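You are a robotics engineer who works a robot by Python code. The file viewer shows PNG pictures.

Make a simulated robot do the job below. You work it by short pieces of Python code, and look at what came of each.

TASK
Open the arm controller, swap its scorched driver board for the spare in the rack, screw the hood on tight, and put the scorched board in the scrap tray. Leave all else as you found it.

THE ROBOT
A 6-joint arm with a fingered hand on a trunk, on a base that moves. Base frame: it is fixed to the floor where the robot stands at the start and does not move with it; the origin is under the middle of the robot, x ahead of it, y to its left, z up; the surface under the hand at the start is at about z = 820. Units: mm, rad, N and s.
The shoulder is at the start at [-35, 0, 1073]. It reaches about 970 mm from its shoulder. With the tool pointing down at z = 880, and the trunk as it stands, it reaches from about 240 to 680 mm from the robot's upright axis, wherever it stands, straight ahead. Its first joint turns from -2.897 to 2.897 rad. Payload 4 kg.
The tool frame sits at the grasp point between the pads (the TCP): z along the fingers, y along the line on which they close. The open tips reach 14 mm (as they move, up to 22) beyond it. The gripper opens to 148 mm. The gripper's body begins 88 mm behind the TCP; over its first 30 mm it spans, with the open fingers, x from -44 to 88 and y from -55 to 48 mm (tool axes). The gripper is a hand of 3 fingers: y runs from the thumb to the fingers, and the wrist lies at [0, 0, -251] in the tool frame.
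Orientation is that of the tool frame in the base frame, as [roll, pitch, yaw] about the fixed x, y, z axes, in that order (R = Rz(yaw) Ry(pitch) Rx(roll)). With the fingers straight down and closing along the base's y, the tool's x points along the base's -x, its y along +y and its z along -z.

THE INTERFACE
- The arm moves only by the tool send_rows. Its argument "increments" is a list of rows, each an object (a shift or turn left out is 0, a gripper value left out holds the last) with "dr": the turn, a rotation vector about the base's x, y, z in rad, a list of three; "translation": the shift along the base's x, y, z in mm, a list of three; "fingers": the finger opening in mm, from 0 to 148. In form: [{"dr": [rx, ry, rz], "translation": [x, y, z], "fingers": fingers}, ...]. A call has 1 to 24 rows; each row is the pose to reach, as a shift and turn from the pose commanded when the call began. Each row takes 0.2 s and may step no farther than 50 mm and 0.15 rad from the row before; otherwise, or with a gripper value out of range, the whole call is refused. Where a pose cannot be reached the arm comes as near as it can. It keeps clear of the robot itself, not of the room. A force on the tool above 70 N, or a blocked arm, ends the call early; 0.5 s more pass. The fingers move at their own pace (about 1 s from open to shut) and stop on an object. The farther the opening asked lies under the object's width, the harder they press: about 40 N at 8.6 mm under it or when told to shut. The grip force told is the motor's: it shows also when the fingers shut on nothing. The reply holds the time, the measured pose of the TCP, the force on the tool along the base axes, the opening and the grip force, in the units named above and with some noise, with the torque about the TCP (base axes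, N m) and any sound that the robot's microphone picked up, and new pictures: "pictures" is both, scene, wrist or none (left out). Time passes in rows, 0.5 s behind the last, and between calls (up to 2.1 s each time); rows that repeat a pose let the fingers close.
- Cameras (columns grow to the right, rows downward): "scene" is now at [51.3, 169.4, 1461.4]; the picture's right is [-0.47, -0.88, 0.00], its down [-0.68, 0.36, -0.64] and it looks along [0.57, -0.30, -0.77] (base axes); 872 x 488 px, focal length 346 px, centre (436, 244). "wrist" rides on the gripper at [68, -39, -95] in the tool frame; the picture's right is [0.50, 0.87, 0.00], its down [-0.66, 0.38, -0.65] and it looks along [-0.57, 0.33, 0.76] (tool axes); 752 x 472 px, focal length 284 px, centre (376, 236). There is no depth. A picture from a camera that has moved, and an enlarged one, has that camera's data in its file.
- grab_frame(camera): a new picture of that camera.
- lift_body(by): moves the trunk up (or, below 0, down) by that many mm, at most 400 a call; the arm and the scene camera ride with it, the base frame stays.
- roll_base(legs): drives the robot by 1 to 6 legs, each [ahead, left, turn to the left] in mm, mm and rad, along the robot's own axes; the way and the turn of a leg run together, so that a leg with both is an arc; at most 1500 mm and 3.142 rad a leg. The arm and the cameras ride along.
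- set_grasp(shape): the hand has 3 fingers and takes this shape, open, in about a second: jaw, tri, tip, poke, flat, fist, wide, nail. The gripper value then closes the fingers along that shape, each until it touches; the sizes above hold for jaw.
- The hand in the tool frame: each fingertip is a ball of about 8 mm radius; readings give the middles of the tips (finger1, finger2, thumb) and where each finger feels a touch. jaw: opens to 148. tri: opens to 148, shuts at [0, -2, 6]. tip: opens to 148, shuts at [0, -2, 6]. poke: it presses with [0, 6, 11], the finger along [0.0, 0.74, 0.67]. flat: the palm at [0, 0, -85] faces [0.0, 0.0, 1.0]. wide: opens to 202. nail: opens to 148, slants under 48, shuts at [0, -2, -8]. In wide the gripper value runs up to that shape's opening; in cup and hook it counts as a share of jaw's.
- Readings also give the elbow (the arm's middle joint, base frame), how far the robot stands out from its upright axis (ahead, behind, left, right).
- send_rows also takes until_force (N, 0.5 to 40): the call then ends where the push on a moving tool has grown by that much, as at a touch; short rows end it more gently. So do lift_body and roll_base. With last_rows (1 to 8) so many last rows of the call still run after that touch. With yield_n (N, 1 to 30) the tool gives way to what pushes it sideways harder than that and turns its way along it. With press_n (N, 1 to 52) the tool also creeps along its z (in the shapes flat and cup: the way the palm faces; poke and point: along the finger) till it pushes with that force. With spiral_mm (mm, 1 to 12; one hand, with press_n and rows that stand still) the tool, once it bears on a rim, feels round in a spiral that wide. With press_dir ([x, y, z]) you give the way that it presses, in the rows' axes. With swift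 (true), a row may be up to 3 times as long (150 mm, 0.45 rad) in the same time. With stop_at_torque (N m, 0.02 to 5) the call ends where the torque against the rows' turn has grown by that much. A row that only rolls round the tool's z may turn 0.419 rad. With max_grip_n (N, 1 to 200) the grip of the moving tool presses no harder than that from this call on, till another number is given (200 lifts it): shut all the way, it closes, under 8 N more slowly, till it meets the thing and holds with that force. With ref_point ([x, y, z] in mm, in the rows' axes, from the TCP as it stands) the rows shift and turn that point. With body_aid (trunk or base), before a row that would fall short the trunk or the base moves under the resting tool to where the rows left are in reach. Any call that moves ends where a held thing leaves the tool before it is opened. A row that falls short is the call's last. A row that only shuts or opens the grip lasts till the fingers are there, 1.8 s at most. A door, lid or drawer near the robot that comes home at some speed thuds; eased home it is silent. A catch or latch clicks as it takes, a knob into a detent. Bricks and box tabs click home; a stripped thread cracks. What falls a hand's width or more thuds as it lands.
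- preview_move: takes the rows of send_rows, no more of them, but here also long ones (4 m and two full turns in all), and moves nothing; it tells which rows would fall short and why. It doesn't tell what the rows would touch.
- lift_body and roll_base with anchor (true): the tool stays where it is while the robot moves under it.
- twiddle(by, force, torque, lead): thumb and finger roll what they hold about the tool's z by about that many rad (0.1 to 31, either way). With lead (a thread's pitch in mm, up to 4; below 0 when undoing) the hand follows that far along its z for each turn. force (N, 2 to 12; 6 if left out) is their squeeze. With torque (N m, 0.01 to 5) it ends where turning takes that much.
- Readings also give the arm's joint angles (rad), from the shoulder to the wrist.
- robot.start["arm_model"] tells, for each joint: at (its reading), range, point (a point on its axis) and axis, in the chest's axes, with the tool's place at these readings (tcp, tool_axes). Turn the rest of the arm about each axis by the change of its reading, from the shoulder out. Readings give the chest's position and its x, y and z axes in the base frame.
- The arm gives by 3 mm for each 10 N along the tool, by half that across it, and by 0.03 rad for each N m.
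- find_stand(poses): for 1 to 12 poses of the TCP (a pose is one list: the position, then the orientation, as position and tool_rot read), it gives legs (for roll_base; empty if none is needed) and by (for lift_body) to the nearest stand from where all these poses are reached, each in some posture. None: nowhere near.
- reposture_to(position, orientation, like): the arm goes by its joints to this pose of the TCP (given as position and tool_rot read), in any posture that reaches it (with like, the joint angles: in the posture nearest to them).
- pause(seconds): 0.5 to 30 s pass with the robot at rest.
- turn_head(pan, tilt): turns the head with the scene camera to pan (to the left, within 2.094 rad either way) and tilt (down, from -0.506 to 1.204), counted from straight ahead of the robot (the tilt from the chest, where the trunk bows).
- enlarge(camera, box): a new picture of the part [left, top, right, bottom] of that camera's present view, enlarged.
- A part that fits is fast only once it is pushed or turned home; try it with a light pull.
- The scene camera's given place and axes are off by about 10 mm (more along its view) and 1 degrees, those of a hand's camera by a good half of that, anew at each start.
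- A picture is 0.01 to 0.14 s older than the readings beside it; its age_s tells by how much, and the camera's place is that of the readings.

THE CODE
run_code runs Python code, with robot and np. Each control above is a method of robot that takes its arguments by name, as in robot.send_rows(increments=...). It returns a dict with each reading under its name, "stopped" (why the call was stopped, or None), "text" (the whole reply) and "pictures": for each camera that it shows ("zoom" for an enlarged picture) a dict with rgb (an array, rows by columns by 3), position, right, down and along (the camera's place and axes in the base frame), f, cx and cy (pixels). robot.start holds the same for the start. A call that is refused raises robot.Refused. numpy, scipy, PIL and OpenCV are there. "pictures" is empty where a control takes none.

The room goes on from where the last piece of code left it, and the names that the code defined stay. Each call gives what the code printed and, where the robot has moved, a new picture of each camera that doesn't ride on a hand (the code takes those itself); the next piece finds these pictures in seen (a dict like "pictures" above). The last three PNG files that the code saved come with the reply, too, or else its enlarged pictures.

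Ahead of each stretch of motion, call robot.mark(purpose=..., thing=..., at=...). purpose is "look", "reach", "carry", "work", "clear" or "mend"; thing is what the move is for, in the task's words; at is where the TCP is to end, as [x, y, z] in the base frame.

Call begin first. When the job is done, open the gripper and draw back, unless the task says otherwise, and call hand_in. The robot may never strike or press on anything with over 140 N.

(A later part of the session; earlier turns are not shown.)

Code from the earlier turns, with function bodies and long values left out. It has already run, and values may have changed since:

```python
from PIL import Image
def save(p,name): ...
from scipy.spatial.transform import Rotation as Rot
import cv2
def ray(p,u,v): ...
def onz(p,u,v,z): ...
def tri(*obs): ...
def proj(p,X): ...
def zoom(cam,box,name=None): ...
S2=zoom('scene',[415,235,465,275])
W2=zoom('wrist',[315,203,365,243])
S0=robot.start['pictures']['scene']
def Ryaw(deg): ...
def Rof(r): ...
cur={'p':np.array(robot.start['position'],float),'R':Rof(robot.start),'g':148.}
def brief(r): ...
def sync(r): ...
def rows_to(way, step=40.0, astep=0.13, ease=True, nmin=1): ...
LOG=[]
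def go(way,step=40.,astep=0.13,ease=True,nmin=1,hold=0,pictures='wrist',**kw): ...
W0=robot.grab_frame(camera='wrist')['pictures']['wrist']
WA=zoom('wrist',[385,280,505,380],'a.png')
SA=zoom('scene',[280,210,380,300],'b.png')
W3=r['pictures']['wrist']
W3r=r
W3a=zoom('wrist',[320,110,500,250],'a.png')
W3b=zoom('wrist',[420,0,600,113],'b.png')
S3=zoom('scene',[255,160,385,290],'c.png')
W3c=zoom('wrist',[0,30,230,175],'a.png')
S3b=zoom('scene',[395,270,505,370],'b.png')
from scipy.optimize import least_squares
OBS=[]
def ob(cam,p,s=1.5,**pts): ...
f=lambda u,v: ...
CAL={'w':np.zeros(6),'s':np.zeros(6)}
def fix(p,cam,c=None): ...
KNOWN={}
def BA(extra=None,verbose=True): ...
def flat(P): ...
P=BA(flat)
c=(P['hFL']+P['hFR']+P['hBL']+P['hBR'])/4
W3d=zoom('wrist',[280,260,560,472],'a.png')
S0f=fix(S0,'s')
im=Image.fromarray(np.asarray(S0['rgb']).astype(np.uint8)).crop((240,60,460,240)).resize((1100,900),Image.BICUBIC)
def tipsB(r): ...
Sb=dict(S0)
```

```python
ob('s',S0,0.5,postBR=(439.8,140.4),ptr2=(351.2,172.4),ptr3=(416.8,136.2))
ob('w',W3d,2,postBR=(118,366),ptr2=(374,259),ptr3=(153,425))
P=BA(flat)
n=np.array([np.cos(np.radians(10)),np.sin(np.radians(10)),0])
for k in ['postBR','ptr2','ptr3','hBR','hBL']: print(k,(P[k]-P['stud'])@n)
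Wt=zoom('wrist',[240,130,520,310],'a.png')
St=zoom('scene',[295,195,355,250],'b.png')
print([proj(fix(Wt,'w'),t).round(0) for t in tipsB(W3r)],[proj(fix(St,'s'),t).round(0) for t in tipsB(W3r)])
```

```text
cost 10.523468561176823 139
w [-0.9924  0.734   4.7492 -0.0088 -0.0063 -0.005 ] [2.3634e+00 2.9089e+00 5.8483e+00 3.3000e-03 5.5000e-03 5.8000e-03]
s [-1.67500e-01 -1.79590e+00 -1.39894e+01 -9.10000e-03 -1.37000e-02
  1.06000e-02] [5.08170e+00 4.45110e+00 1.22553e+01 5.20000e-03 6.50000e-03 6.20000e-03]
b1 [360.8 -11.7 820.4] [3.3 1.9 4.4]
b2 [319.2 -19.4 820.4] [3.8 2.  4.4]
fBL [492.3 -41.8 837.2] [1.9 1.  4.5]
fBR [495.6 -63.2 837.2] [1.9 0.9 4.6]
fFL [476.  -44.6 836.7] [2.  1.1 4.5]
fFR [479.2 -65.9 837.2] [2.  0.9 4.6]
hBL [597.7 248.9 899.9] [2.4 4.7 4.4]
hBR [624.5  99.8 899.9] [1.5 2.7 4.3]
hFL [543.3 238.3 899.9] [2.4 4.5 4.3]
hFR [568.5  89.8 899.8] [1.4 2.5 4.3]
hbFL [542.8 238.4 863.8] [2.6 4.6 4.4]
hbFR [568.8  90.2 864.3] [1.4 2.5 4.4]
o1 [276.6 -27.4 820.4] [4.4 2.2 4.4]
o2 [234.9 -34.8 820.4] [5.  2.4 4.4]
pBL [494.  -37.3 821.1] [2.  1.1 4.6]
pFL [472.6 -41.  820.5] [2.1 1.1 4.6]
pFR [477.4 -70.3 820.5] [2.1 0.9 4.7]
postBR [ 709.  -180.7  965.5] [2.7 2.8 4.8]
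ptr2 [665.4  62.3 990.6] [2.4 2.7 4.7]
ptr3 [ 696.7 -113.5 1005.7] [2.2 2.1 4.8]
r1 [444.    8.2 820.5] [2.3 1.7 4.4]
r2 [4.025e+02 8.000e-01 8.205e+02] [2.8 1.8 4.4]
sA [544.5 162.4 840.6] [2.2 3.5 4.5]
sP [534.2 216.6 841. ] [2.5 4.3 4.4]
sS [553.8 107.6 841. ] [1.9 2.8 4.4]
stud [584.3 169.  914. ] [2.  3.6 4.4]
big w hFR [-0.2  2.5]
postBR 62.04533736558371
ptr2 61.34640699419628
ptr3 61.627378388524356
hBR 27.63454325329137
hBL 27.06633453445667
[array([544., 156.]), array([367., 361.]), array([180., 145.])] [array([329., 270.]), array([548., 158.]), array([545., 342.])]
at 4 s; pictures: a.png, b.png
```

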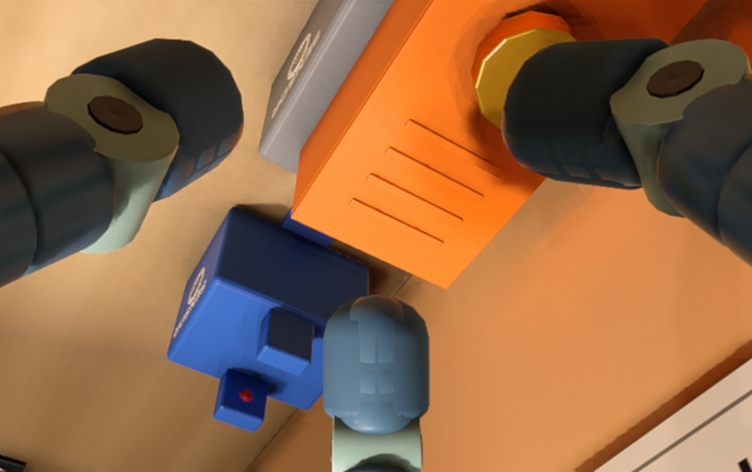

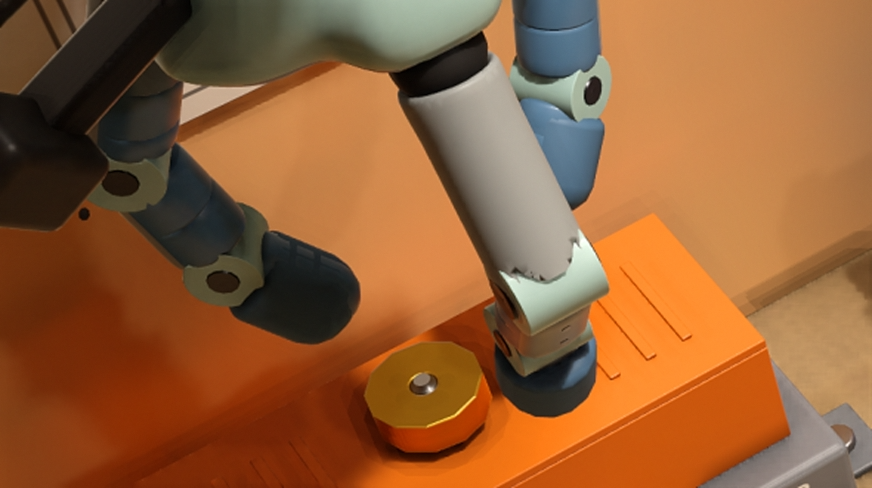

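```python
YAW=-80.3
r=go([((581,168,953),Ryaw(YAW),44)],step=25,nmin=4)
W4r=r
W4=r['pictures']['wrist']
W4a=zoom('wrist',[250,90,510,300],'a.png')
S4=zoom('scene',[280,195,370,275],'b.png')
save(W4,'c.png')
for k in ['stud','hFR','hBR','hFL','hBL']: print(k,proj(fix(W4a,'w'),P[k]).round(0),proj(fix(W4,'w'),P[k]).round(0))
```

```text
{'t': 5.2, 'position': [581.7, 169.0, 951.5], 'tool_rot': [3.141, 0.001, 1.742], 'force': [0.0, 0.6, 0.2], 'wrist_torque': [0.02, 0.01, 0.01], 'finger_gap': 44.4, 'finger_force': 0.1, 'fingertips': [[25.7, 15.1, 5.5], [-26.0, 14.9, 5.9], [0.1, -29.6, 5.6]], 'stopped': None}
stud [381. 207.] [382. 182.]
hFR [169. 330.] [288. 237.]
hBR [337. 395.] [362. 266.]
hFL [ 465. -260.] [420. -26.]
hBL [706. -71.] [527.  58.]
at 5 s; pictures: scene, a.png, b.png, c.png
```

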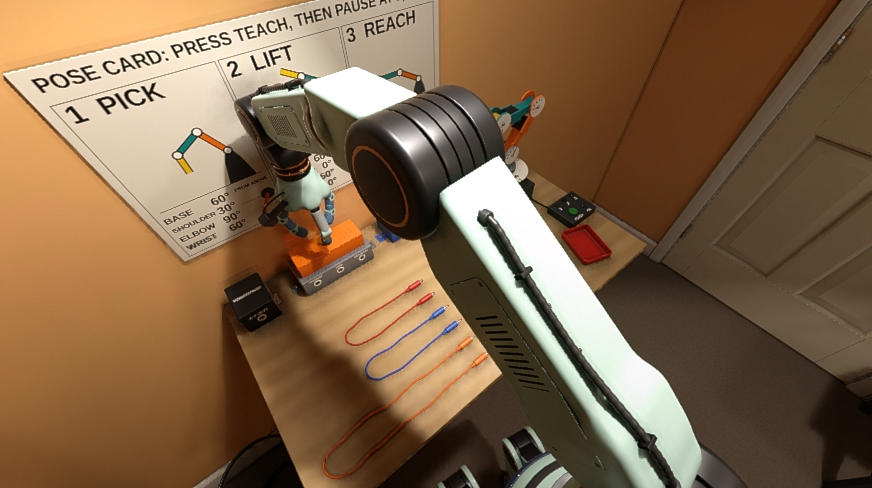

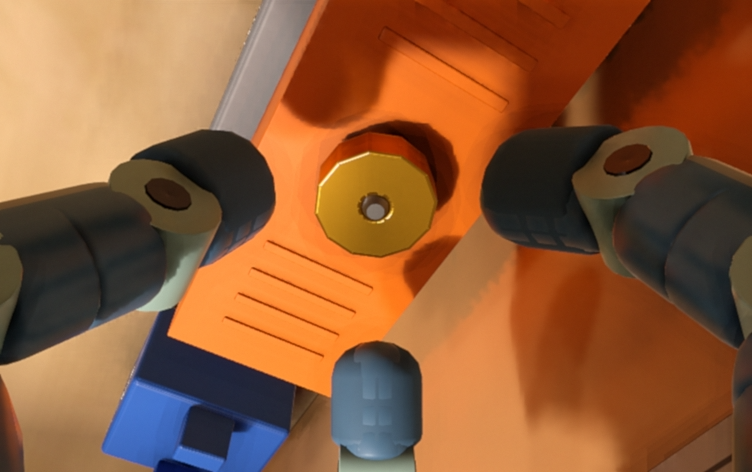

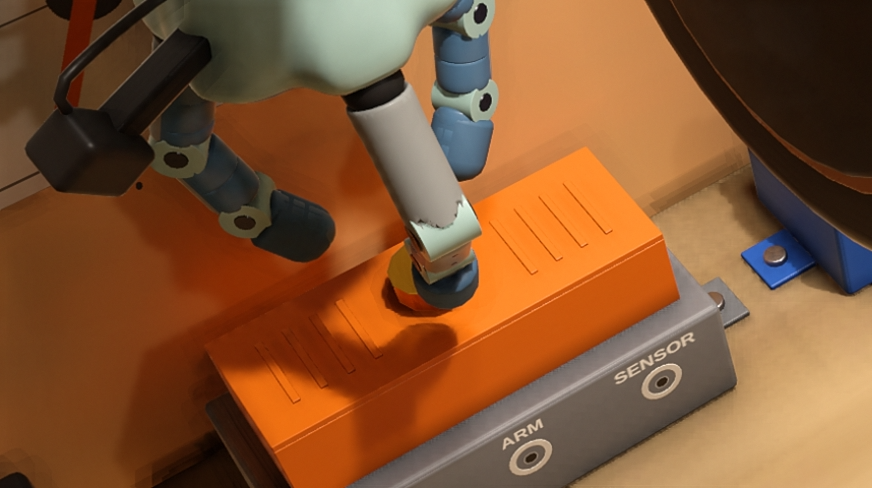

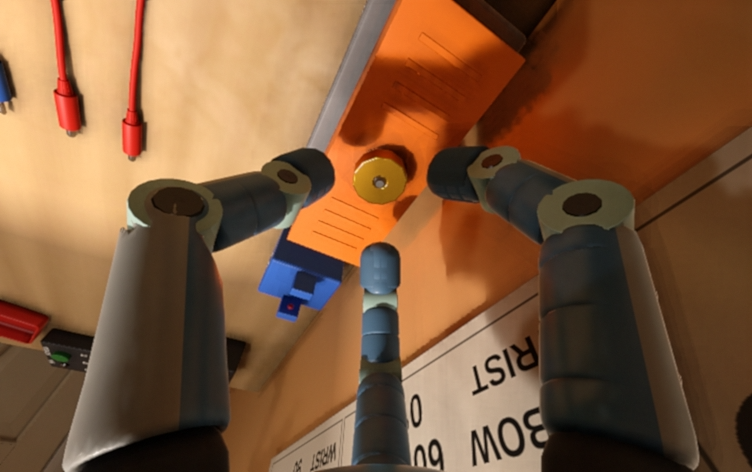

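```python
W4b=zoom('wrist',[390,0,560,107],'a.png')
W4c=zoom('wrist',[0,70,170,177],'b.png')
W4d=zoom('wrist',[335,140,425,215],'c.png')
```

```text
at 5 s; pictures: a.png, b.png, c.png
```

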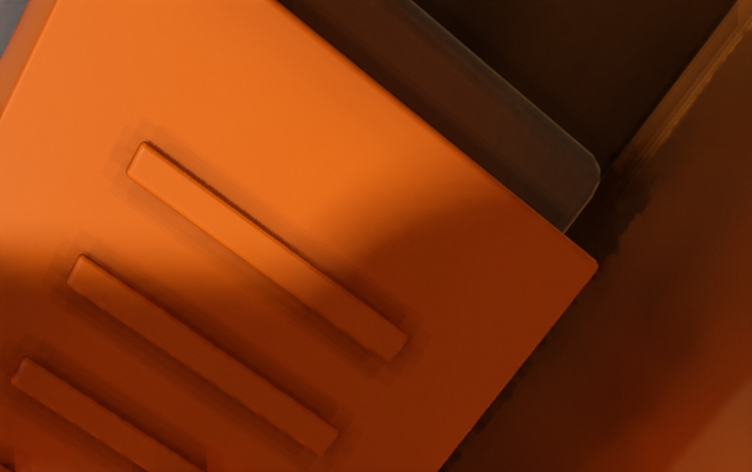

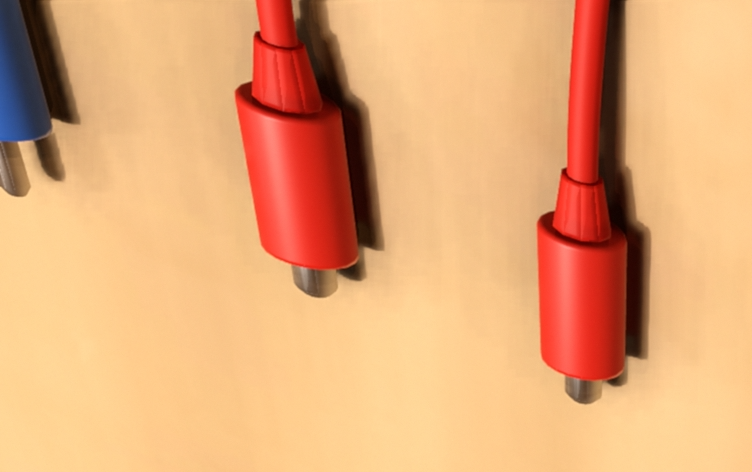

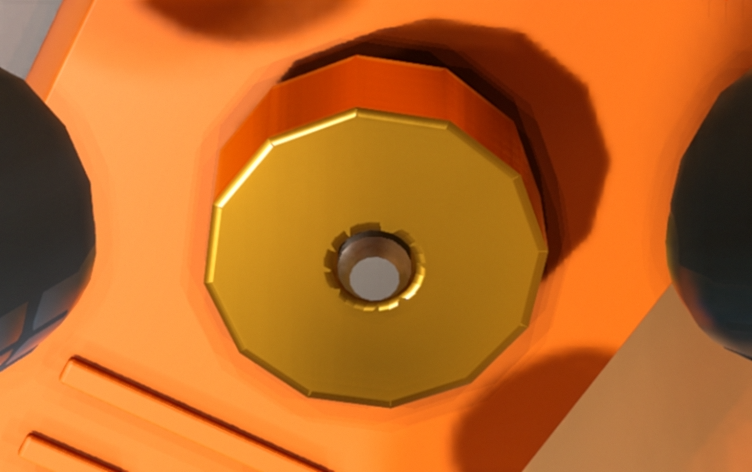

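```python
ob('w',W4a,2,hFR=(167,336),hBR=(331,399))
ob('w',W4d,4,stud=(374,278))
ob('w',W4b,3,hBL=(598,265))
ob('w',W4c,4,r1=(585,398),r2=(317,291),b1=(18,190))
ob('s',St,3,stud=(424,380),hBR=(654,214),hFR=(768,344))
TIPOBS=[('w',Wt,W3r,2,(182,101)),('w',Wt,W3r,0,(565,108)),('w',Wt,W3r,1,(376,348)),('s',St,W3r,0,(313,297)),('s',St,W3r,2,(547,370)),
 ('w',W4a,W4r,2,(219,186)),('w',W4a,W4r,0,(538,190)),('w',W4a,W4r,1,(377,386)),('s',S4,W4r,0,(302,230)),('s',S4,W4r,2,(446,277))]
TP=np.array([3.,6.])
def tipc(r,i,tp):
    t=np.array(r['fingertips'][i],float);e=np.r_[t[:2]/np.linalg.norm(t[:2]),0]
    return np.array(r['position'])+Rof(r)@(t+e*tp[0]+[0,0,tp[1]])
def BA(extra=None,verbose=True,show=None):
    global TP
    names=sorted({o[2] for o in OBS if o[2] not in KNOWN and sum(q[2]==o[2] for q in OBS)>1})
    X0=[tri(*[(fix(o[1],o[0]),o[3],o[4]) for o in OBS if o[2]==n])[0] for n in names]
    use=[o for o in OBS if o[2] in names or o[2] in KNOWN]
    def res(x):
        c={'w':x[:6],'s':x[6:12]};P=dict(zip(names,x[14:].reshape(-1,3)));P.update(KNOWN)
        r=[]
        for cam,p,n,u,v,s in use: r+=list((proj(fix(p,cam,c[cam]),P[n])-[u,v])/s)
        for cam,p,rr,i,uv in TIPOBS: r+=list((proj(fix(p,cam,c[cam]),tipc(rr,i,x[12:14]))-uv)/4)
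        r+=list(c['w']/[3,3,4,.007,.007,.007])+list(c['s']/[6,6,10,.012,.012,.012])
        if extra: r+=list(extra(P))
        return np.array(r)
    s=least_squares(res,np.r_[CAL['w'],CAL['s'],TP,np.ravel(X0)],loss='soft_l1',x_scale='jac')
    CAL['w']=s.x[:6];CAL['s']=s.x[6:12];TP=s.x[12:14]
    P=dict(zip(names,s.x[14:].reshape(-1,3)))
    sd=np.sqrt(np.diag(np.linalg.inv(s.jac.T@s.jac)))
    if verbose:
        print('cost',s.cost,len(s.fun));print('w',CAL['w'].round(4),sd[:6].round(4));print('s',CAL['s'].round(4),sd[6:12].round(4));print('tip',TP,sd[12:14])
        for i,n in enumerate(names):
            if show is None or n in show: print(n,P[n].round(1),sd[14+3*i:17+3*i].round(1))
        for i,o in enumerate(use):
            if np.abs(s.fun[2*i:2*i+2]).max()>2: print('big',o[0],o[2],s.fun[2*i:2*i+2].round(1))
    return P
np.set_printoptions(suppress=True,linewidth=150)
P=BA(flat)
c=(P['hFL']+P['hFR']+P['hBL']+P['hBR'])/4;print(c,np.linalg.norm(P['hFL']-P['hFR']),np.linalg.norm(P['hFL']-P['hBL']),np.degrees(np.arctan2(*(P['hFL']-P['hFR'])[[1,0]]))-90)
q=fix(W4d,'w')
for z in [P['stud'][2]-d for d in (0,1,2,3,4)]:
    V=np.array([onz(q,u,v,z) for u,v in [(358,108),(449,122),(520,172),(547,252),(528,328),(470,386),(390,407),(308,398),(238,353),(205,283),(213,205),(270,140)]])
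    print(z,V.mean(0).round(1),np.linalg.norm(V-V.mean(0),axis=1).mean())
X=onz(q,358,108,P['stud'][2]-2)
for h in range(6,13): print(h,proj(q,X-[0,0,h]).round(0))
```

```text
cost 22.800643397543887 179
w [-1.9025  1.5261  8.65   -0.0107 -0.0081 -0.0038] [0.5458 3.0082 3.8139 0.0023 0.0022 0.0035]
s [-2.8825 -2.453  -4.6327 -0.0081 -0.0107  0.0122] [4.9187 4.1322 4.2197 0.0045 0.0063 0.0033]
tip [2.39876085 5.76059129] [0.54419467 4.6079868 ]
b1 [363.8 -12.4 821.5] [1.  0.9 4.7]
b2 [322.5 -19.8 821.5] [1.1 1.  4.7]
fBL [493.5 -42.3 838.4] [1.1 0.5 4.8]
fBR [496.6 -63.5 838.5] [1.2 0.5 4.9]
fFL [477.3 -45.1 837.9] [1.1 0.6 4.9]
fFR [480.4 -66.1 838.4] [1.2 0.5 4.9]
hBL [597.8 244.4 900.6] [1.  1.  4.7]
hBR [623.9  97.5 900.7] [0.8 0.7 4.7]
hFL [544.2 234.3 900.6] [1.2 0.9 4.7]
hFR [569.   87.6 900.4] [0.6 0.6 4.7]
hbFL [543.8 234.3 864.9] [1.3 1.  4.8]
hbFR [569.3  88.1 865.1] [0.7 0.6 4.8]
o1 [280.4 -27.6 821.5] [1.2 1.2 4.7]
o2 [239.2 -34.8 821.5] [1.3 1.2 4.7]
pBL [495.1 -37.9 822.6] [1.1 0.6 4.9]
pFL [474.  -41.5 821.9] [1.1 0.6 4.9]
pFR [478.7 -70.5 822. ] [1.2 0.6 4.9]
postBR [ 707.4 -180.2  965.2] [2.  2.4 5. ]
ptr2 [665.1  60.1 989.5] [2.  1.5 4.8]
ptr3 [ 695.4 -113.7 1004.8] [1.7 2.  4.9]
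r1 [446.3   7.  821.5] [0.9 0.8 4.7]
r2 [405.1  -0.2 821.6] [1.  0.8 4.7]
sA [545.4 159.3 841.9] [1.2 0.9 4.8]
sP [535.3 212.9 842.3] [1.2 1.  4.8]
sS [554.4 105.2 842.3] [1.1 0.8 4.8]
stud [584.2 165.5 914.9] [0.8 0.7 4.7]
big w hFR [-0.1  2.6]
[583.74748333 165.95690175 900.56645956] 148.69201024026543 54.549290159053285 9.576721061796505
914.8567990798041 [583.5 166.2 914.9] 13.836631890452027
913.8567990798041 [583.9 165.7 913.9] 13.947137563607564
912.8567990798041 [584.3 165.3 912.9] 14.057643236763079
911.8567990798041 [584.7 164.8 911.9] 14.168148909918612
910.8567990798041 [585.1 164.4 910.9] 14.278654583074145
6 [359.  73.]
7 [359.  68.]
8 [359.  62.]
9 [359.  57.]
10 [359.  52.]
11 [359.  46.]
12 [359.  41.]
at 5 s; pictures: none, as the robot has not moved
```

```python
def send(targets,pictures='wrist',**kw):
    # targets: list of (p,R,g) absolute poses, one per row
    rows=[]
    for p,R,g in targets:
        row={'translation':[float(v) for v in np.array(p,float)-cur['p']]}
        if R is not None: row['dr']=[float(v) for v in Rot.from_matrix(R@cur['R'].T).as_rotvec()]
        if g is not None: row['fingers']=float(g)
        rows.append(row)
    r=robot.send_rows(increments=rows,pictures=pictures,**kw)
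    p,R,g=targets[-1]
    if g is not None: cur['g']=g
    if r['stopped'] or 'press_n' in kw or 'yield_n' in kw: sync(r)
    else:
        cur['p']=np.array(p,float)
        if R is not None: cur['R']=R
    LOG.append(r);brief(r)
    return r
NUT=np.array([584.2,165.5])
print(cur['p'])
off=np.array(W4r['position'])-cur['p'];print(off)
xy=NUT-off[:2]*0.7
zs=[948,943,938,934,931]+list(np.arange(929.5,909,-1.2))
r=send([((xy[0]+(cur['p'][0]-xy[0])*max(0,1-(i+1)/3),xy[1]+(cur['p'][1]-xy[1])*max(0,1-(i+1)/3),z),None,None) for i,z in enumerate(zs)],until_force=2.0)
print(r['text'])
W5r=r;W5=zoom('wrist',[250,120,510,330],'a.png');S5=zoom('scene',[290,205,360,265],'b.png')
```

```text
[581. 168. 953.]
[ 0.7  1.  -1.5]
{'t': 8.6, 'position': [584.8, 165.1, 921.4], 'tool_rot': [3.139, 0.001, 1.742], 'force': [0.8, -0.5, 0.0], 'wrist_torque': [0.01, -0.03, -0.01], 'finger_gap': 44.7, 'finger_force': 0.0, 'fingertips': [[25.7, 15.1, 5.5], [-26.0, 14.9, 5.9], [0.1, -29.6, 5.6]], 'stopped': "stopped in row 14: the force on the tool changed by as much as was asked; the commanded pose now lies on the row's line, as far along as the tool got"}
t: 8.6
position: [584.8, 165.1, 921.4]
tool_rot: [3.139, 0.001, 1.742]
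force: [0.8, -0.5, 0.0]
wrist_torque: [0.01, -0.03, -0.01]
finger_gap: 44.7
finger_force: 0.0
shape: tip
fingertips: [[25.7, 15.1, 5.5], [-26.0, 14.9, 5.9], [0.1, -29.6, 5.6]]
touch: [[25.9, 14.0, 14.6], -, -]
joint angles: [-0.272, 0.709, 0.0, 1.134, -0.052, 1.133, 0.119]
elbow: [269.1, 73.0, 1283.6]
joints allow a turn about the tool's z of: [2.793, -3.142]
trunk travel left (down, up): [-225.0, 92.0]
robot x, y, heading: [-0.5, -0.4, -0.001]
stands out: [636.0, 302.0, 357.0, 260.0]
chest position: [-65.2, -0.2, 1077.3]
chest axes: [[0.9857, 0.0, -0.1686], [0.0, 1.0, 0.0], [0.1686, 0.0, 0.9857]]
head pan, tilt: [-0.489, 0.876]
stopped in row 14: the force on the tool changed by as much as was asked; the commanded pose now lies on the row's line, as far along as the tool got
at 9 s; pictures: scene, a.png, b.png
```

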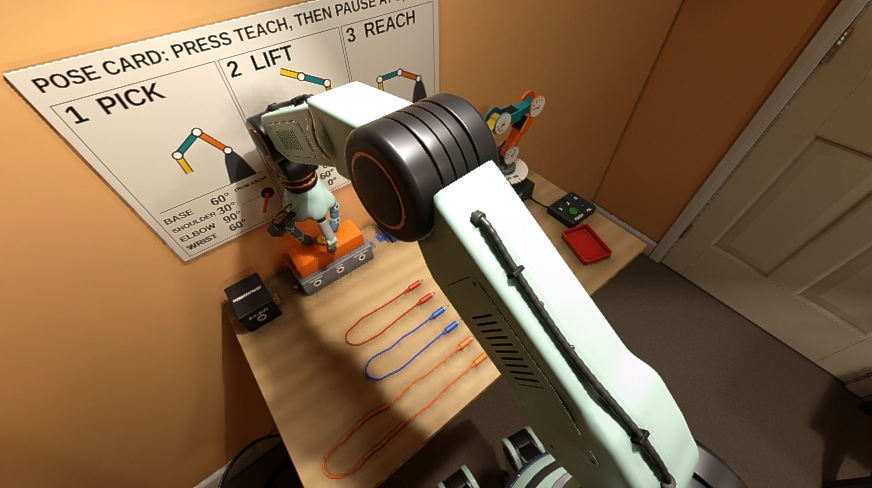

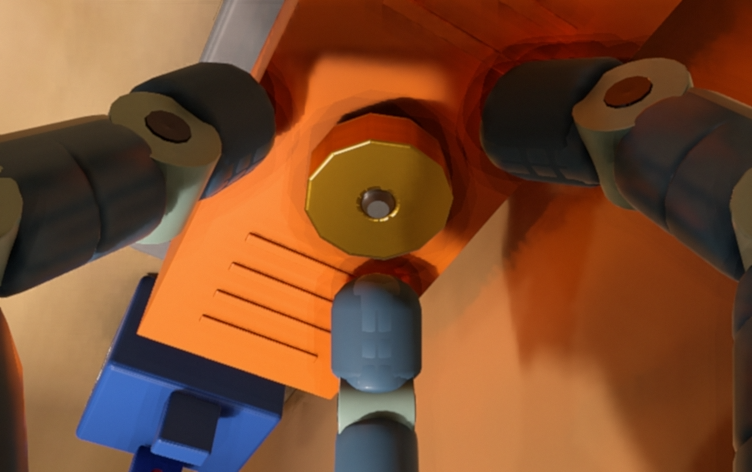

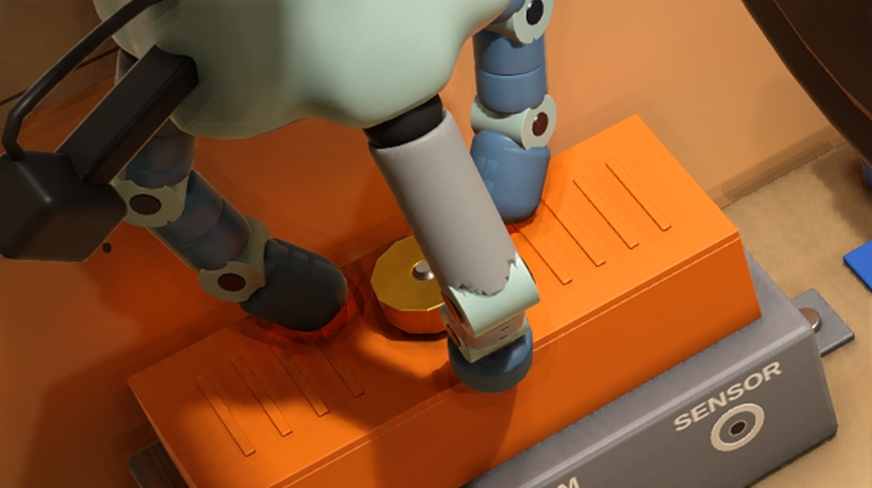

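```python
X,_=tri((fix(W4,'w'),583,203),(fix(S4,'s'),176,160));t=Rof(W4r).T@(X-np.array(W4r['position']));print('knuckle hub',t.round(1),_)
X,_=tri((fix(W4,'w'),491,160),(fix(S4,'s'),244,223));t=Rof(W4r).T@(X-np.array(W4r['position']));print('distal hub',t.round(1),_)
ob('w',W5,2,stud=(377,208),hFR=(138,333),hBR=(333,400))
ob('s',S5,3,stud=(423,267),hBR=(638,114),hFR=(739,232),hBL=(128,380),hbFR=(761,316),sS=(737,428))
def flat2(P): return flat(P)+[(P['hFL'][2]-900.0)/0.5]
P=BA(flat2,show=['stud','hFL','hFR','hBL','hBR'])
W5d=zoom('wrist',[335,160,425,240],'c.png')
robot.mark(purpose='work',thing='thumb nut of the hood',at=[584.5,165.3,923])
r=robot.twiddle(by=-6.28,force=8,lead=-1.0);print(r['text']);sync(r)
W6r=r;W6=zoom('wrist',[250,120,510,330],'a.png');W6d=zoom('wrist',[335,160,425,240],'b.png')
```

```text
knuckle hub [ 51.5  28.6 -29.2] [0.0, 0.0]
distal hub [43.  15.3 -4.7] [0.1, 0.1]
cost 31.602153740630005 198
w [-1.9879  0.9102  9.8606 -0.0119 -0.0077 -0.0017] [0.531  0.8788 1.2441 0.0021 0.0021 0.0033]
s [-3.1551 -1.4732 -3.1374 -0.0075 -0.0108  0.0141] [4.7697 3.508  2.2234 0.0043 0.0061 0.0032]
tip [2.2161799  6.28873229] [0.53702803 1.25199292]
hBL [598.  243.9 900.1] [1.  0.9 0.6]
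hBR [624.4  97.3 900.1] [0.7 0.7 0.6]
hFL [544.8 234.1 900. ] [1.2 0.9 0.5]
hFR [569.5  87.6 899.8] [0.6 0.5 0.6]
stud [584.5 165.4 914.4] [0.8 0.7 0.8]
big w hFR [-0.1  2.8]
big w hFR [-2.2 -2. ]
big w hBR [-2.3 -1.9]
t: 42.8
position: [583.3, 165.9, 924.6]
tool_rot: [3.138, 0.001, 1.741]
force: [0.5, -0.1, -0.2]
mean force: [-0.09, -0.02, -0.38]
wrist_torque: [0.01, -0.01, 0.01]
finger_gap: 29.8
finger_force: 0.2
shape: tip
fingertips: [[19.9, 11.5, 5.8], [-20.4, 10.9, 5.7], [-0.2, -23.5, 5.5]]
joint angles: [-0.274, 0.703, 0.0, 1.14, -0.052, 1.133, 0.122]
elbow: [266.5, 71.9, 1284.6]
trunk travel left (down, up): [-225.0, 92.0]
robot x, y, heading: [-0.5, -0.4, -0.001]
stands out: [633.0, 302.0, 357.0, 260.0]
chest position: [-65.1, -0.2, 1077.3]
chest axes: [[0.9857, 0.0, -0.1686], [0.0, 1.0, 0.0], [0.1686, 0.0, 0.9857]]
head pan, tilt: [-0.489, 0.876]
fingers rolled: -6.283
strokes: 4
at 43 s; pictures: scene, c.png, a.png, b.png
```

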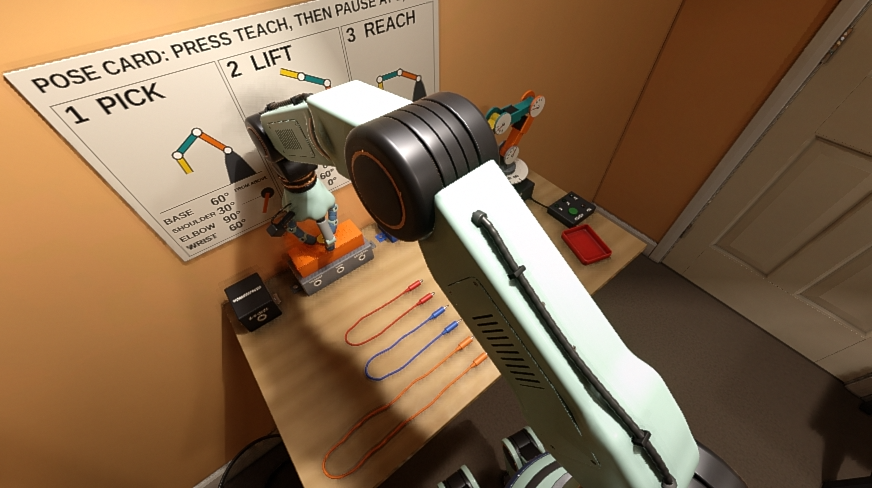

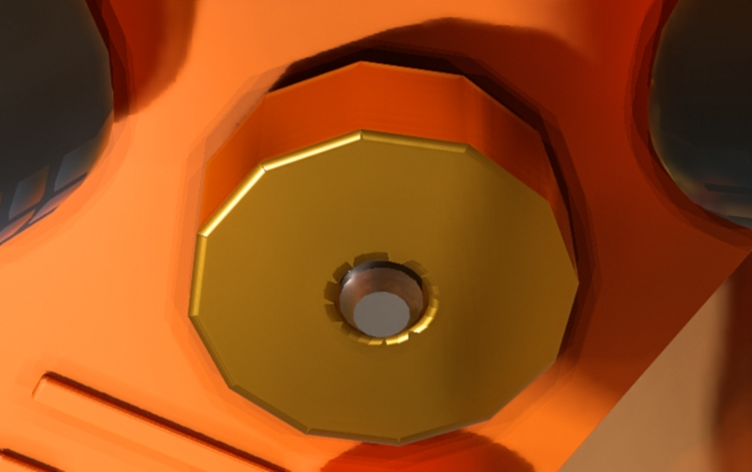

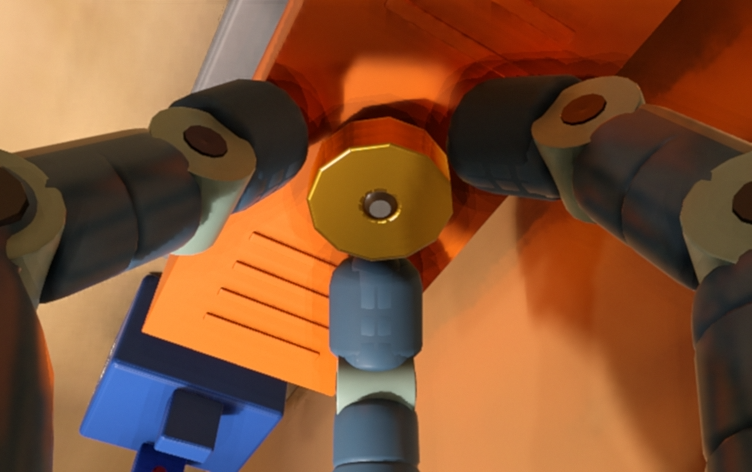

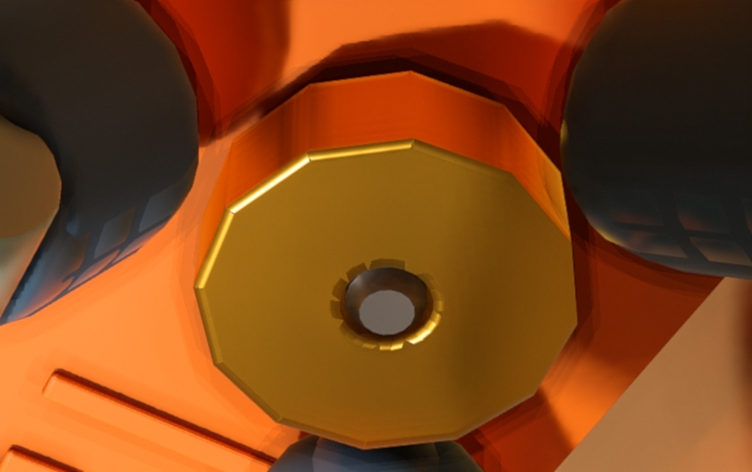

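```python
def nutz(p,verts,tipuv):
    q=fix(p,'w');ax=onz(q,*tipuv,P['stud'][2]);best=None
    for z in np.arange(908,930,0.05):
        V=np.array([onz(q,u,v,z) for u,v in verts]);e=np.linalg.norm(V.mean(0)[:2]-ax[:2])
        if best is None or e<best[0]: best=(e,z,np.linalg.norm(V-V.mean(0),axis=1).mean(),np.degrees(np.angle(np.mean(np.exp(12j*np.arctan2(*(V-V.mean(0))[:,[1,0]].T))))/12))
    print(ax.round(1),np.round(best,2))
nutz(W5d,[(361,128),(470,143),(549,199),(579,283),(558,365),(492,423),(400,444),(306,433),(228,388),(188,316),(198,234),(261,165)],(381,314))
nutz(W6d,[(413,138),(510,171),(569,236),(578,322),(536,397),(457,441),(365,449),(277,424),(213,365),(194,288),(228,210),(307,153)],(387,312))
```

```text
[585.4 164.7 914.4] [  0.11 912.75  14.07 -14.15]
[584.9 163.9 914.4] [  0.01 913.65  14.03   3.37]
at 43 s; pictures: none, as the robot has not moved
```

```python
r=send([((584.2,165.5,922.8),None,None)],pictures='none')
r=robot.twiddle(by=-12.57,force=7,lead=-1.0);print(r['text']);sync(r)
W7r=r;W7=zoom('wrist',[250,120,510,330],'a.png');W7d=zoom('wrist',[335,160,425,240],'b.png')
```

```text
{'t': 43.3, 'position': [585.9, 165.3, 921.5], 'tool_rot': [3.138, 0.001, 1.741], 'force': [0.3, 0.7, 0.6], 'wrist_torque': [0.02, -0.03, 0.0], 'finger_gap': 29.8, 'finger_force': 0.1, 'fingertips': [[20.1, 11.2, 5.9], [-20.4, 10.9, 5.7], [-0.2, -23.5, 5.5]], 'stopped': None}
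t: 102.1
position: [582.6, 166.3, 925.3]
tool_rot: [3.126, 0.01, 1.746]
force: [0.1, 0.4, -0.1]
mean force: [-0.05, -0.14, -0.41]
wrist_torque: [-0.01, -0.02, 0.01]
finger_gap: 31.0
finger_force: 0.1
shape: tip
fingertips: [[19.8, 11.9, 6.0], [-20.8, 12.2, 5.7], [0.1, -23.2, 5.7]]
joint angles: [-0.279, 0.695, 0.0, 1.157, -0.063, 1.114, 0.126]
elbow: [263.1, 75.4, 1288.6]
trunk travel left (down, up): [-225.0, 92.0]
robot x, y, heading: [-0.5, -0.4, -0.001]
stands out: [632.0, 302.0, 357.0, 260.0]
chest position: [-65.1, -0.2, 1077.3]
chest axes: [[0.9857, 0.0, -0.1686], [0.0, 1.0, 0.0], [0.1686, 0.0, 0.9857]]
head pan, tilt: [-0.489, 0.876]
fingers rolled: -12.566
strokes: 6
at 102 s; pictures: scene, a.png, b.png
```

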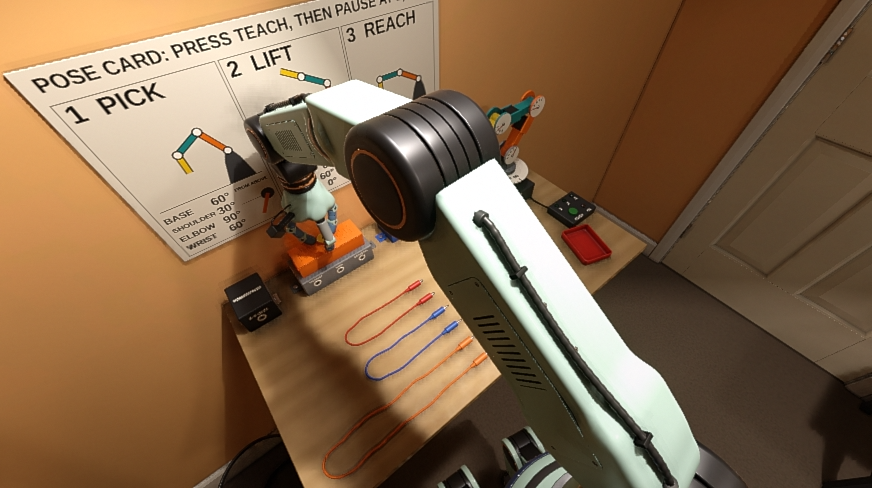

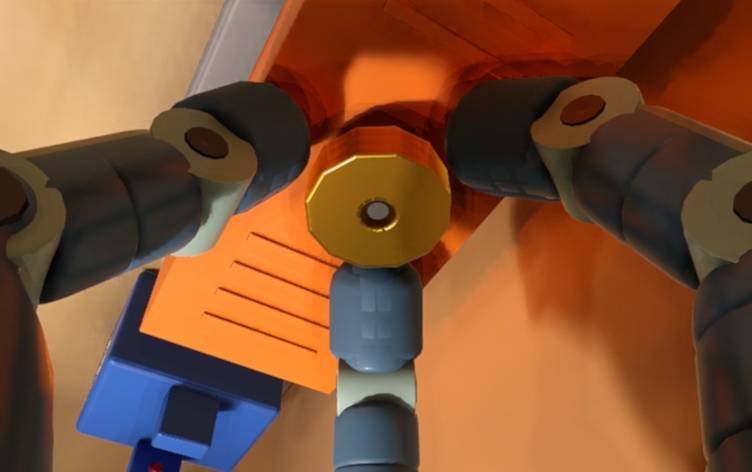

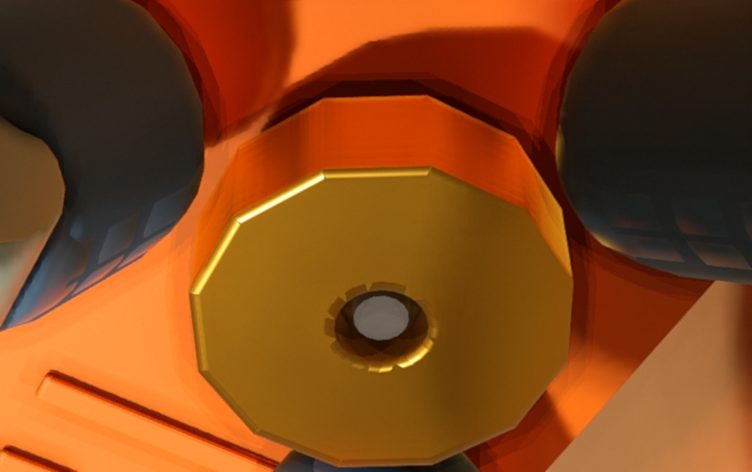

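```python
nutz(W7d,[(323,170),(432,166),(527,206),(573,277),(569,360),(517,429),(434,465),(340,467),(257,433),(199,372),(190,293),(234,218)],(381,316))
print(W7d['position'],W6d['position'],W5d['position'])
```

```text
[584.4 164.7 914.4] [  0.11 915.75  14.07  -2.9 ]
[ 531.3  227.3 1017.7] [ 534.1  225.5 1018.1] [ 535.5  225.7 1016.1]
at 102 s; pictures: none, as the robot has not moved
```

```python
r=robot.twiddle(by=-25,force=6,lead=-1.0);print(r['text']);sync(r)
W8r=r;W8=zoom('wrist',[250,120,510,330],'a.png');W8d=zoom('wrist',[335,165,425,245],'b.png');S8=zoom('scene',[290,205,360,265],'c.png')
```

```text
t: 136.2
position: [583.9, 167.1, 930.3]
tool_rot: [-3.125, -0.002, -1.737]
force: [0.5, -0.3, -0.7]
wrist_torque: [-0.01, 0.0, 0.04]
finger_gap: 21.3
finger_force: 5.9
shape: tip
fingertips: [[17.0, 10.6, 5.8], [-16.7, 9.3, 5.7], [0.3, -18.6, 6.3]]
touch: [[11.8, 5.9, 5.4], [-12.0, 6.8, 6.8], [0.9, -12.4, 6.3]]
joint angles: [-0.278, 0.689, 0.0, 1.148, -0.059, 1.127, -2.679]
elbow: [265.6, 70.2, 1287.7]
trunk travel left (down, up): [-225.0, 92.0]
robot x, y, heading: [-0.5, -0.4, -0.001]
stands out: [646.0, 302.0, 357.0, 260.0]
chest position: [-65.1, -0.2, 1077.3]
chest axes: [[0.9857, 0.0, -0.1686], [0.0, 1.0, 0.0], [0.1686, 0.0, 0.9857]]
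head pan, tilt: [-0.489, 0.876]
fingers rolled: -9.076
strokes: 4
stopped: it has come off its thread and is still held
at 136 s; pictures: scene, a.png, b.png, c.png
```

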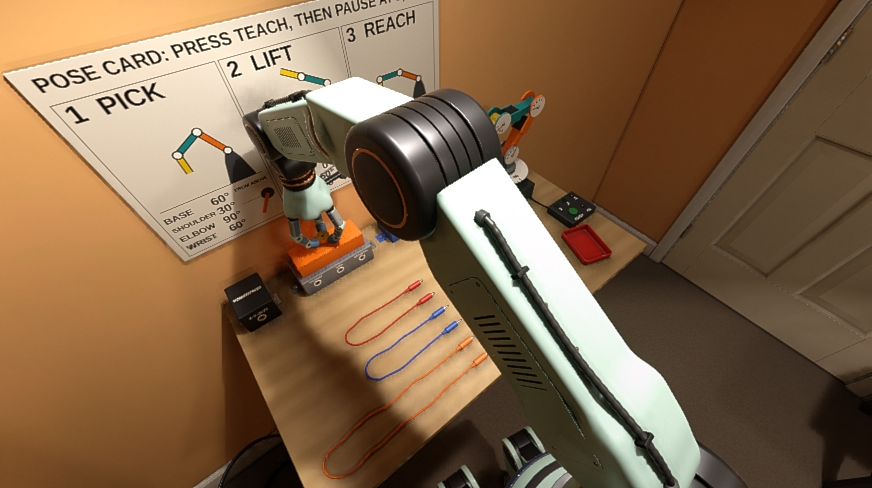

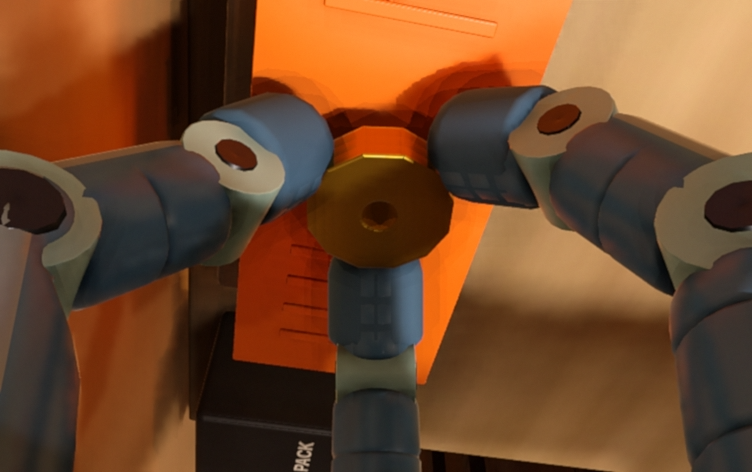

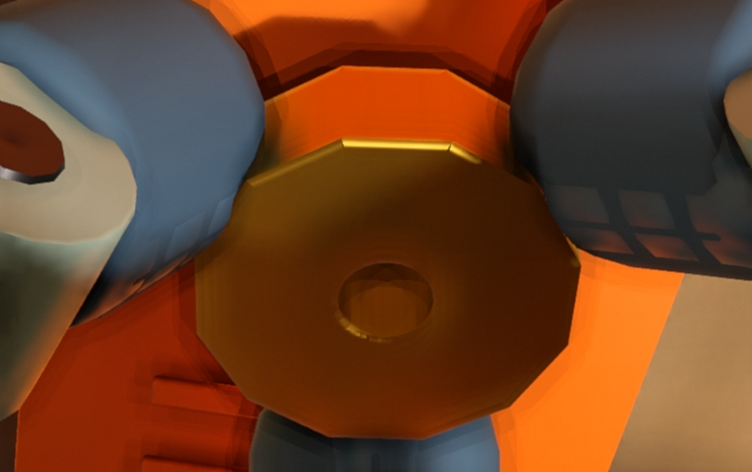

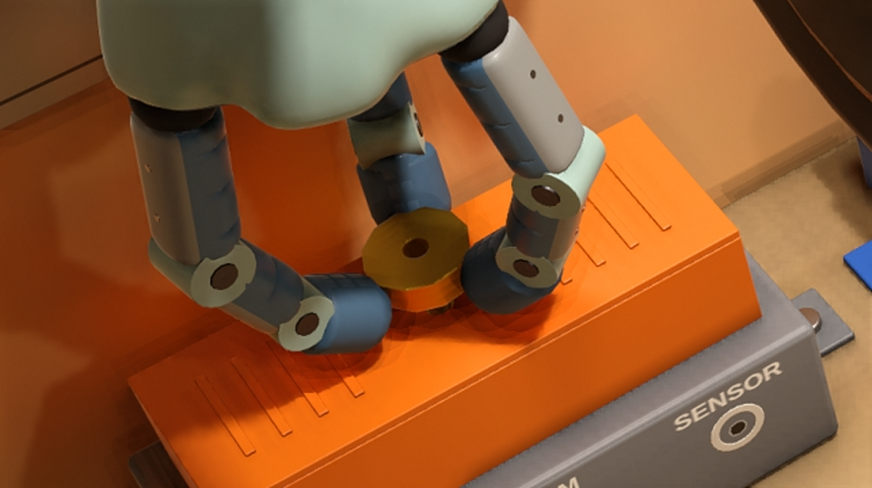

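```python
def topdown(p,cam,z,x0,x1,y0,y1,s,name,grid=50):
    q=fix(p,cam);H=int((x1-x0)*s);W=int((y1-y0)*s)
    X,Y=np.meshgrid(x1-np.arange(H)/s,y1-np.arange(W)/s,indexing='ij')
    D=np.stack([X,Y,np.full_like(X,z)],-1)-q['position']
    Z=D@q['along'];U=q['cx']+q['f']*(D@q['right'])/Z;V=q['cy']+q['f']*(D@q['down'])/Z
    U[Z<=0]=-10
    im=cv2.remap(np.asarray(p['rgb']).astype(np.uint8),(U-.5).astype(np.float32),(V-.5).astype(np.float32),cv2.INTER_CUBIC)
    if grid:
        for x in np.arange(np.ceil(x0/grid)*grid,x1,grid):
            cv2.line(im,(0,int((x1-x)*s)),(12,int((x1-x)*s)),(255,255,255),1);cv2.putText(im,'%d'%x,(14,int((x1-x)*s)+4),0,.4,(255,255,255))
            for y in np.arange(np.ceil(y0/grid)*grid,y1,grid): cv2.circle(im,(int((y1-y)*s),int((x1-x)*s)),1,(0,255,255),-1)
        for y in np.arange(np.ceil(y0/grid)*grid,y1,grid): cv2.putText(im,'%d'%y,(int((y1-y)*s)-12,12),0,.4,(255,255,255))
    if name: Image.fromarray(im).save(name)
    return im
topdown(S0,'s',815,100,720,-580,400,1.1,'a.png')
W8f=robot.grab_frame(camera='wrist')['pictures']['wrist'];save(W8f,'b.png')
Sr=zoom('scene',[480,80,660,280],'c.png')
```

```text
at 136 s; pictures: a.png, b.png, c.png
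```

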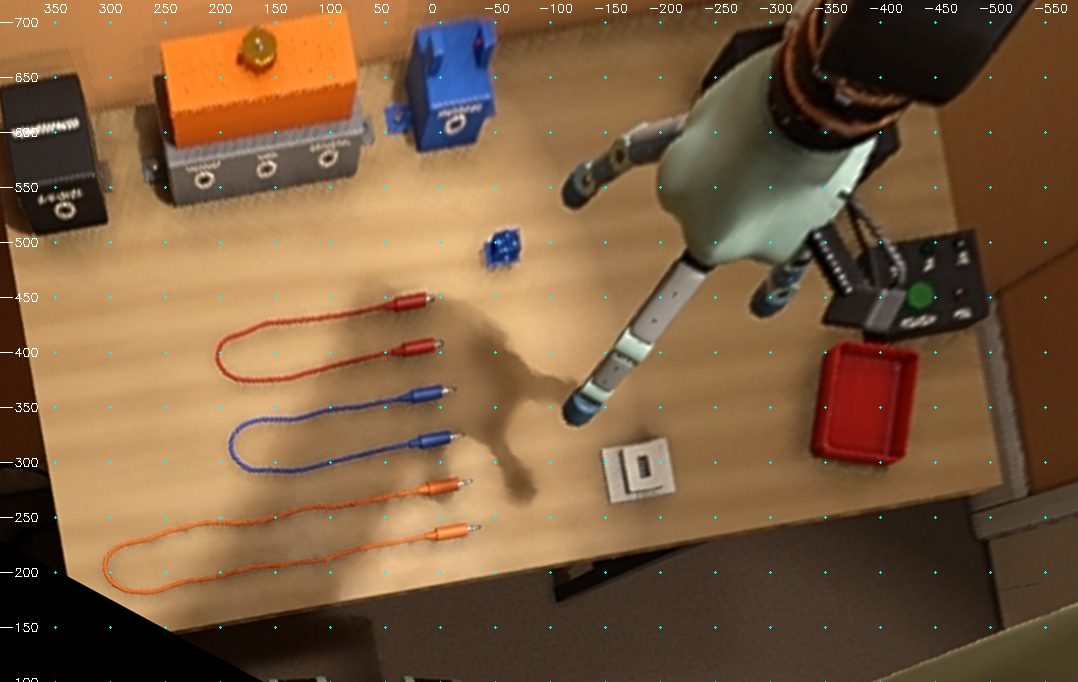

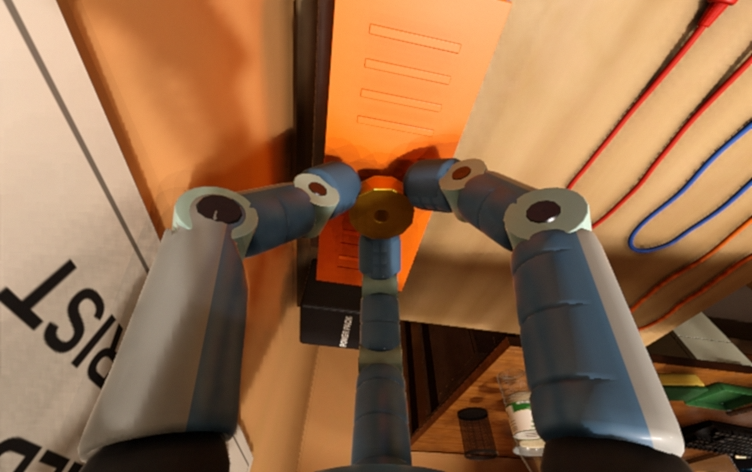

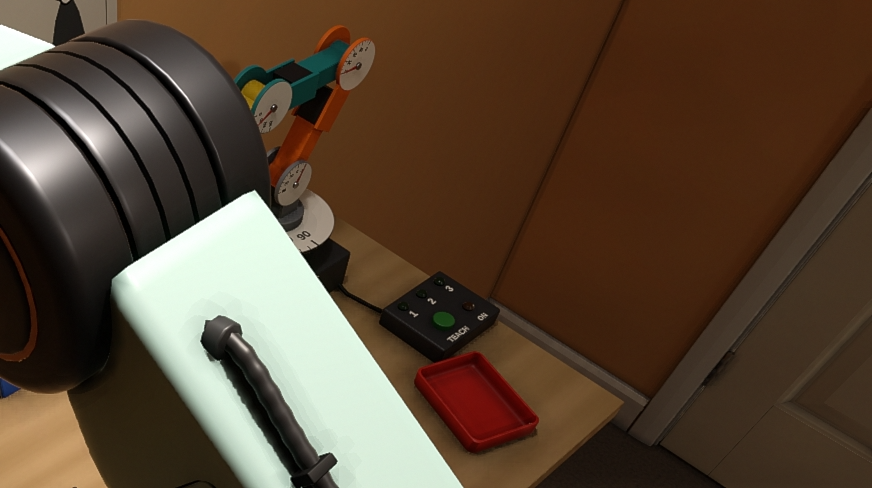

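```python
print('toy gripper',tri((S0f,472,146),(fix(W0,'w'),47,398)),tri((S0f,484,130),(fix(W0,'w'),5,415)))
robot.mark(purpose='carry',thing='thumb nut of the hood',at=[490,130,837])
p0=cur['p'].copy()
T=[((p0[0],p0[1],p0[2]+3),None,None),((p0[0],p0[1],p0[2]+9),None,None),((p0[0]-2,p0[1],p0[2]+16),Ryaw(80.5),None)]
n=21
from scipy.interpolate import PchipInterpolator as PI
path=PI([0,2,6,11,16,21],[[p0[0]-2,p0[1],p0[2]+16],[570,163,952],[530,148,950],[495,133,925],[490,130,880],[490,130,850]])
for i in range(1,n+1):
    T.append((path(i),Ryaw(80.5+(YAW-80.5)*i/n),None))
r=send(T)
W9r=r;W9=r['pictures']['wrist'];save(W9,'a.png');S9=zoom('scene',[300,225,400,315],'b.png')
```

```text
toy gripper (array([ 598.4, -212.9, 1011.6]), [9.5, 9.5]) (array([ 612.9, -241.9, 1027.5]), [1.5, 1.5])
{'t': 137.5, 'position': [582.2, 166.7, 945.6], 'tool_rot': [3.141, 0.006, -1.749], 'force': [0.4, -0.2, 0.0], 'wrist_torque': [0.0, 0.0, -0.02], 'finger_gap': 0.2, 'finger_force': 11.7, 'fingertips': [[1.2, 5.8, 4.3], [-12.0, 1.2, 7.2], [-0.2, -7.4, 5.3]], 'stopped': 'stopped in row 5: the held thing left the tool; the commanded pose is now the measured one'}
at 138 s; pictures: scene, a.png, b.png
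```

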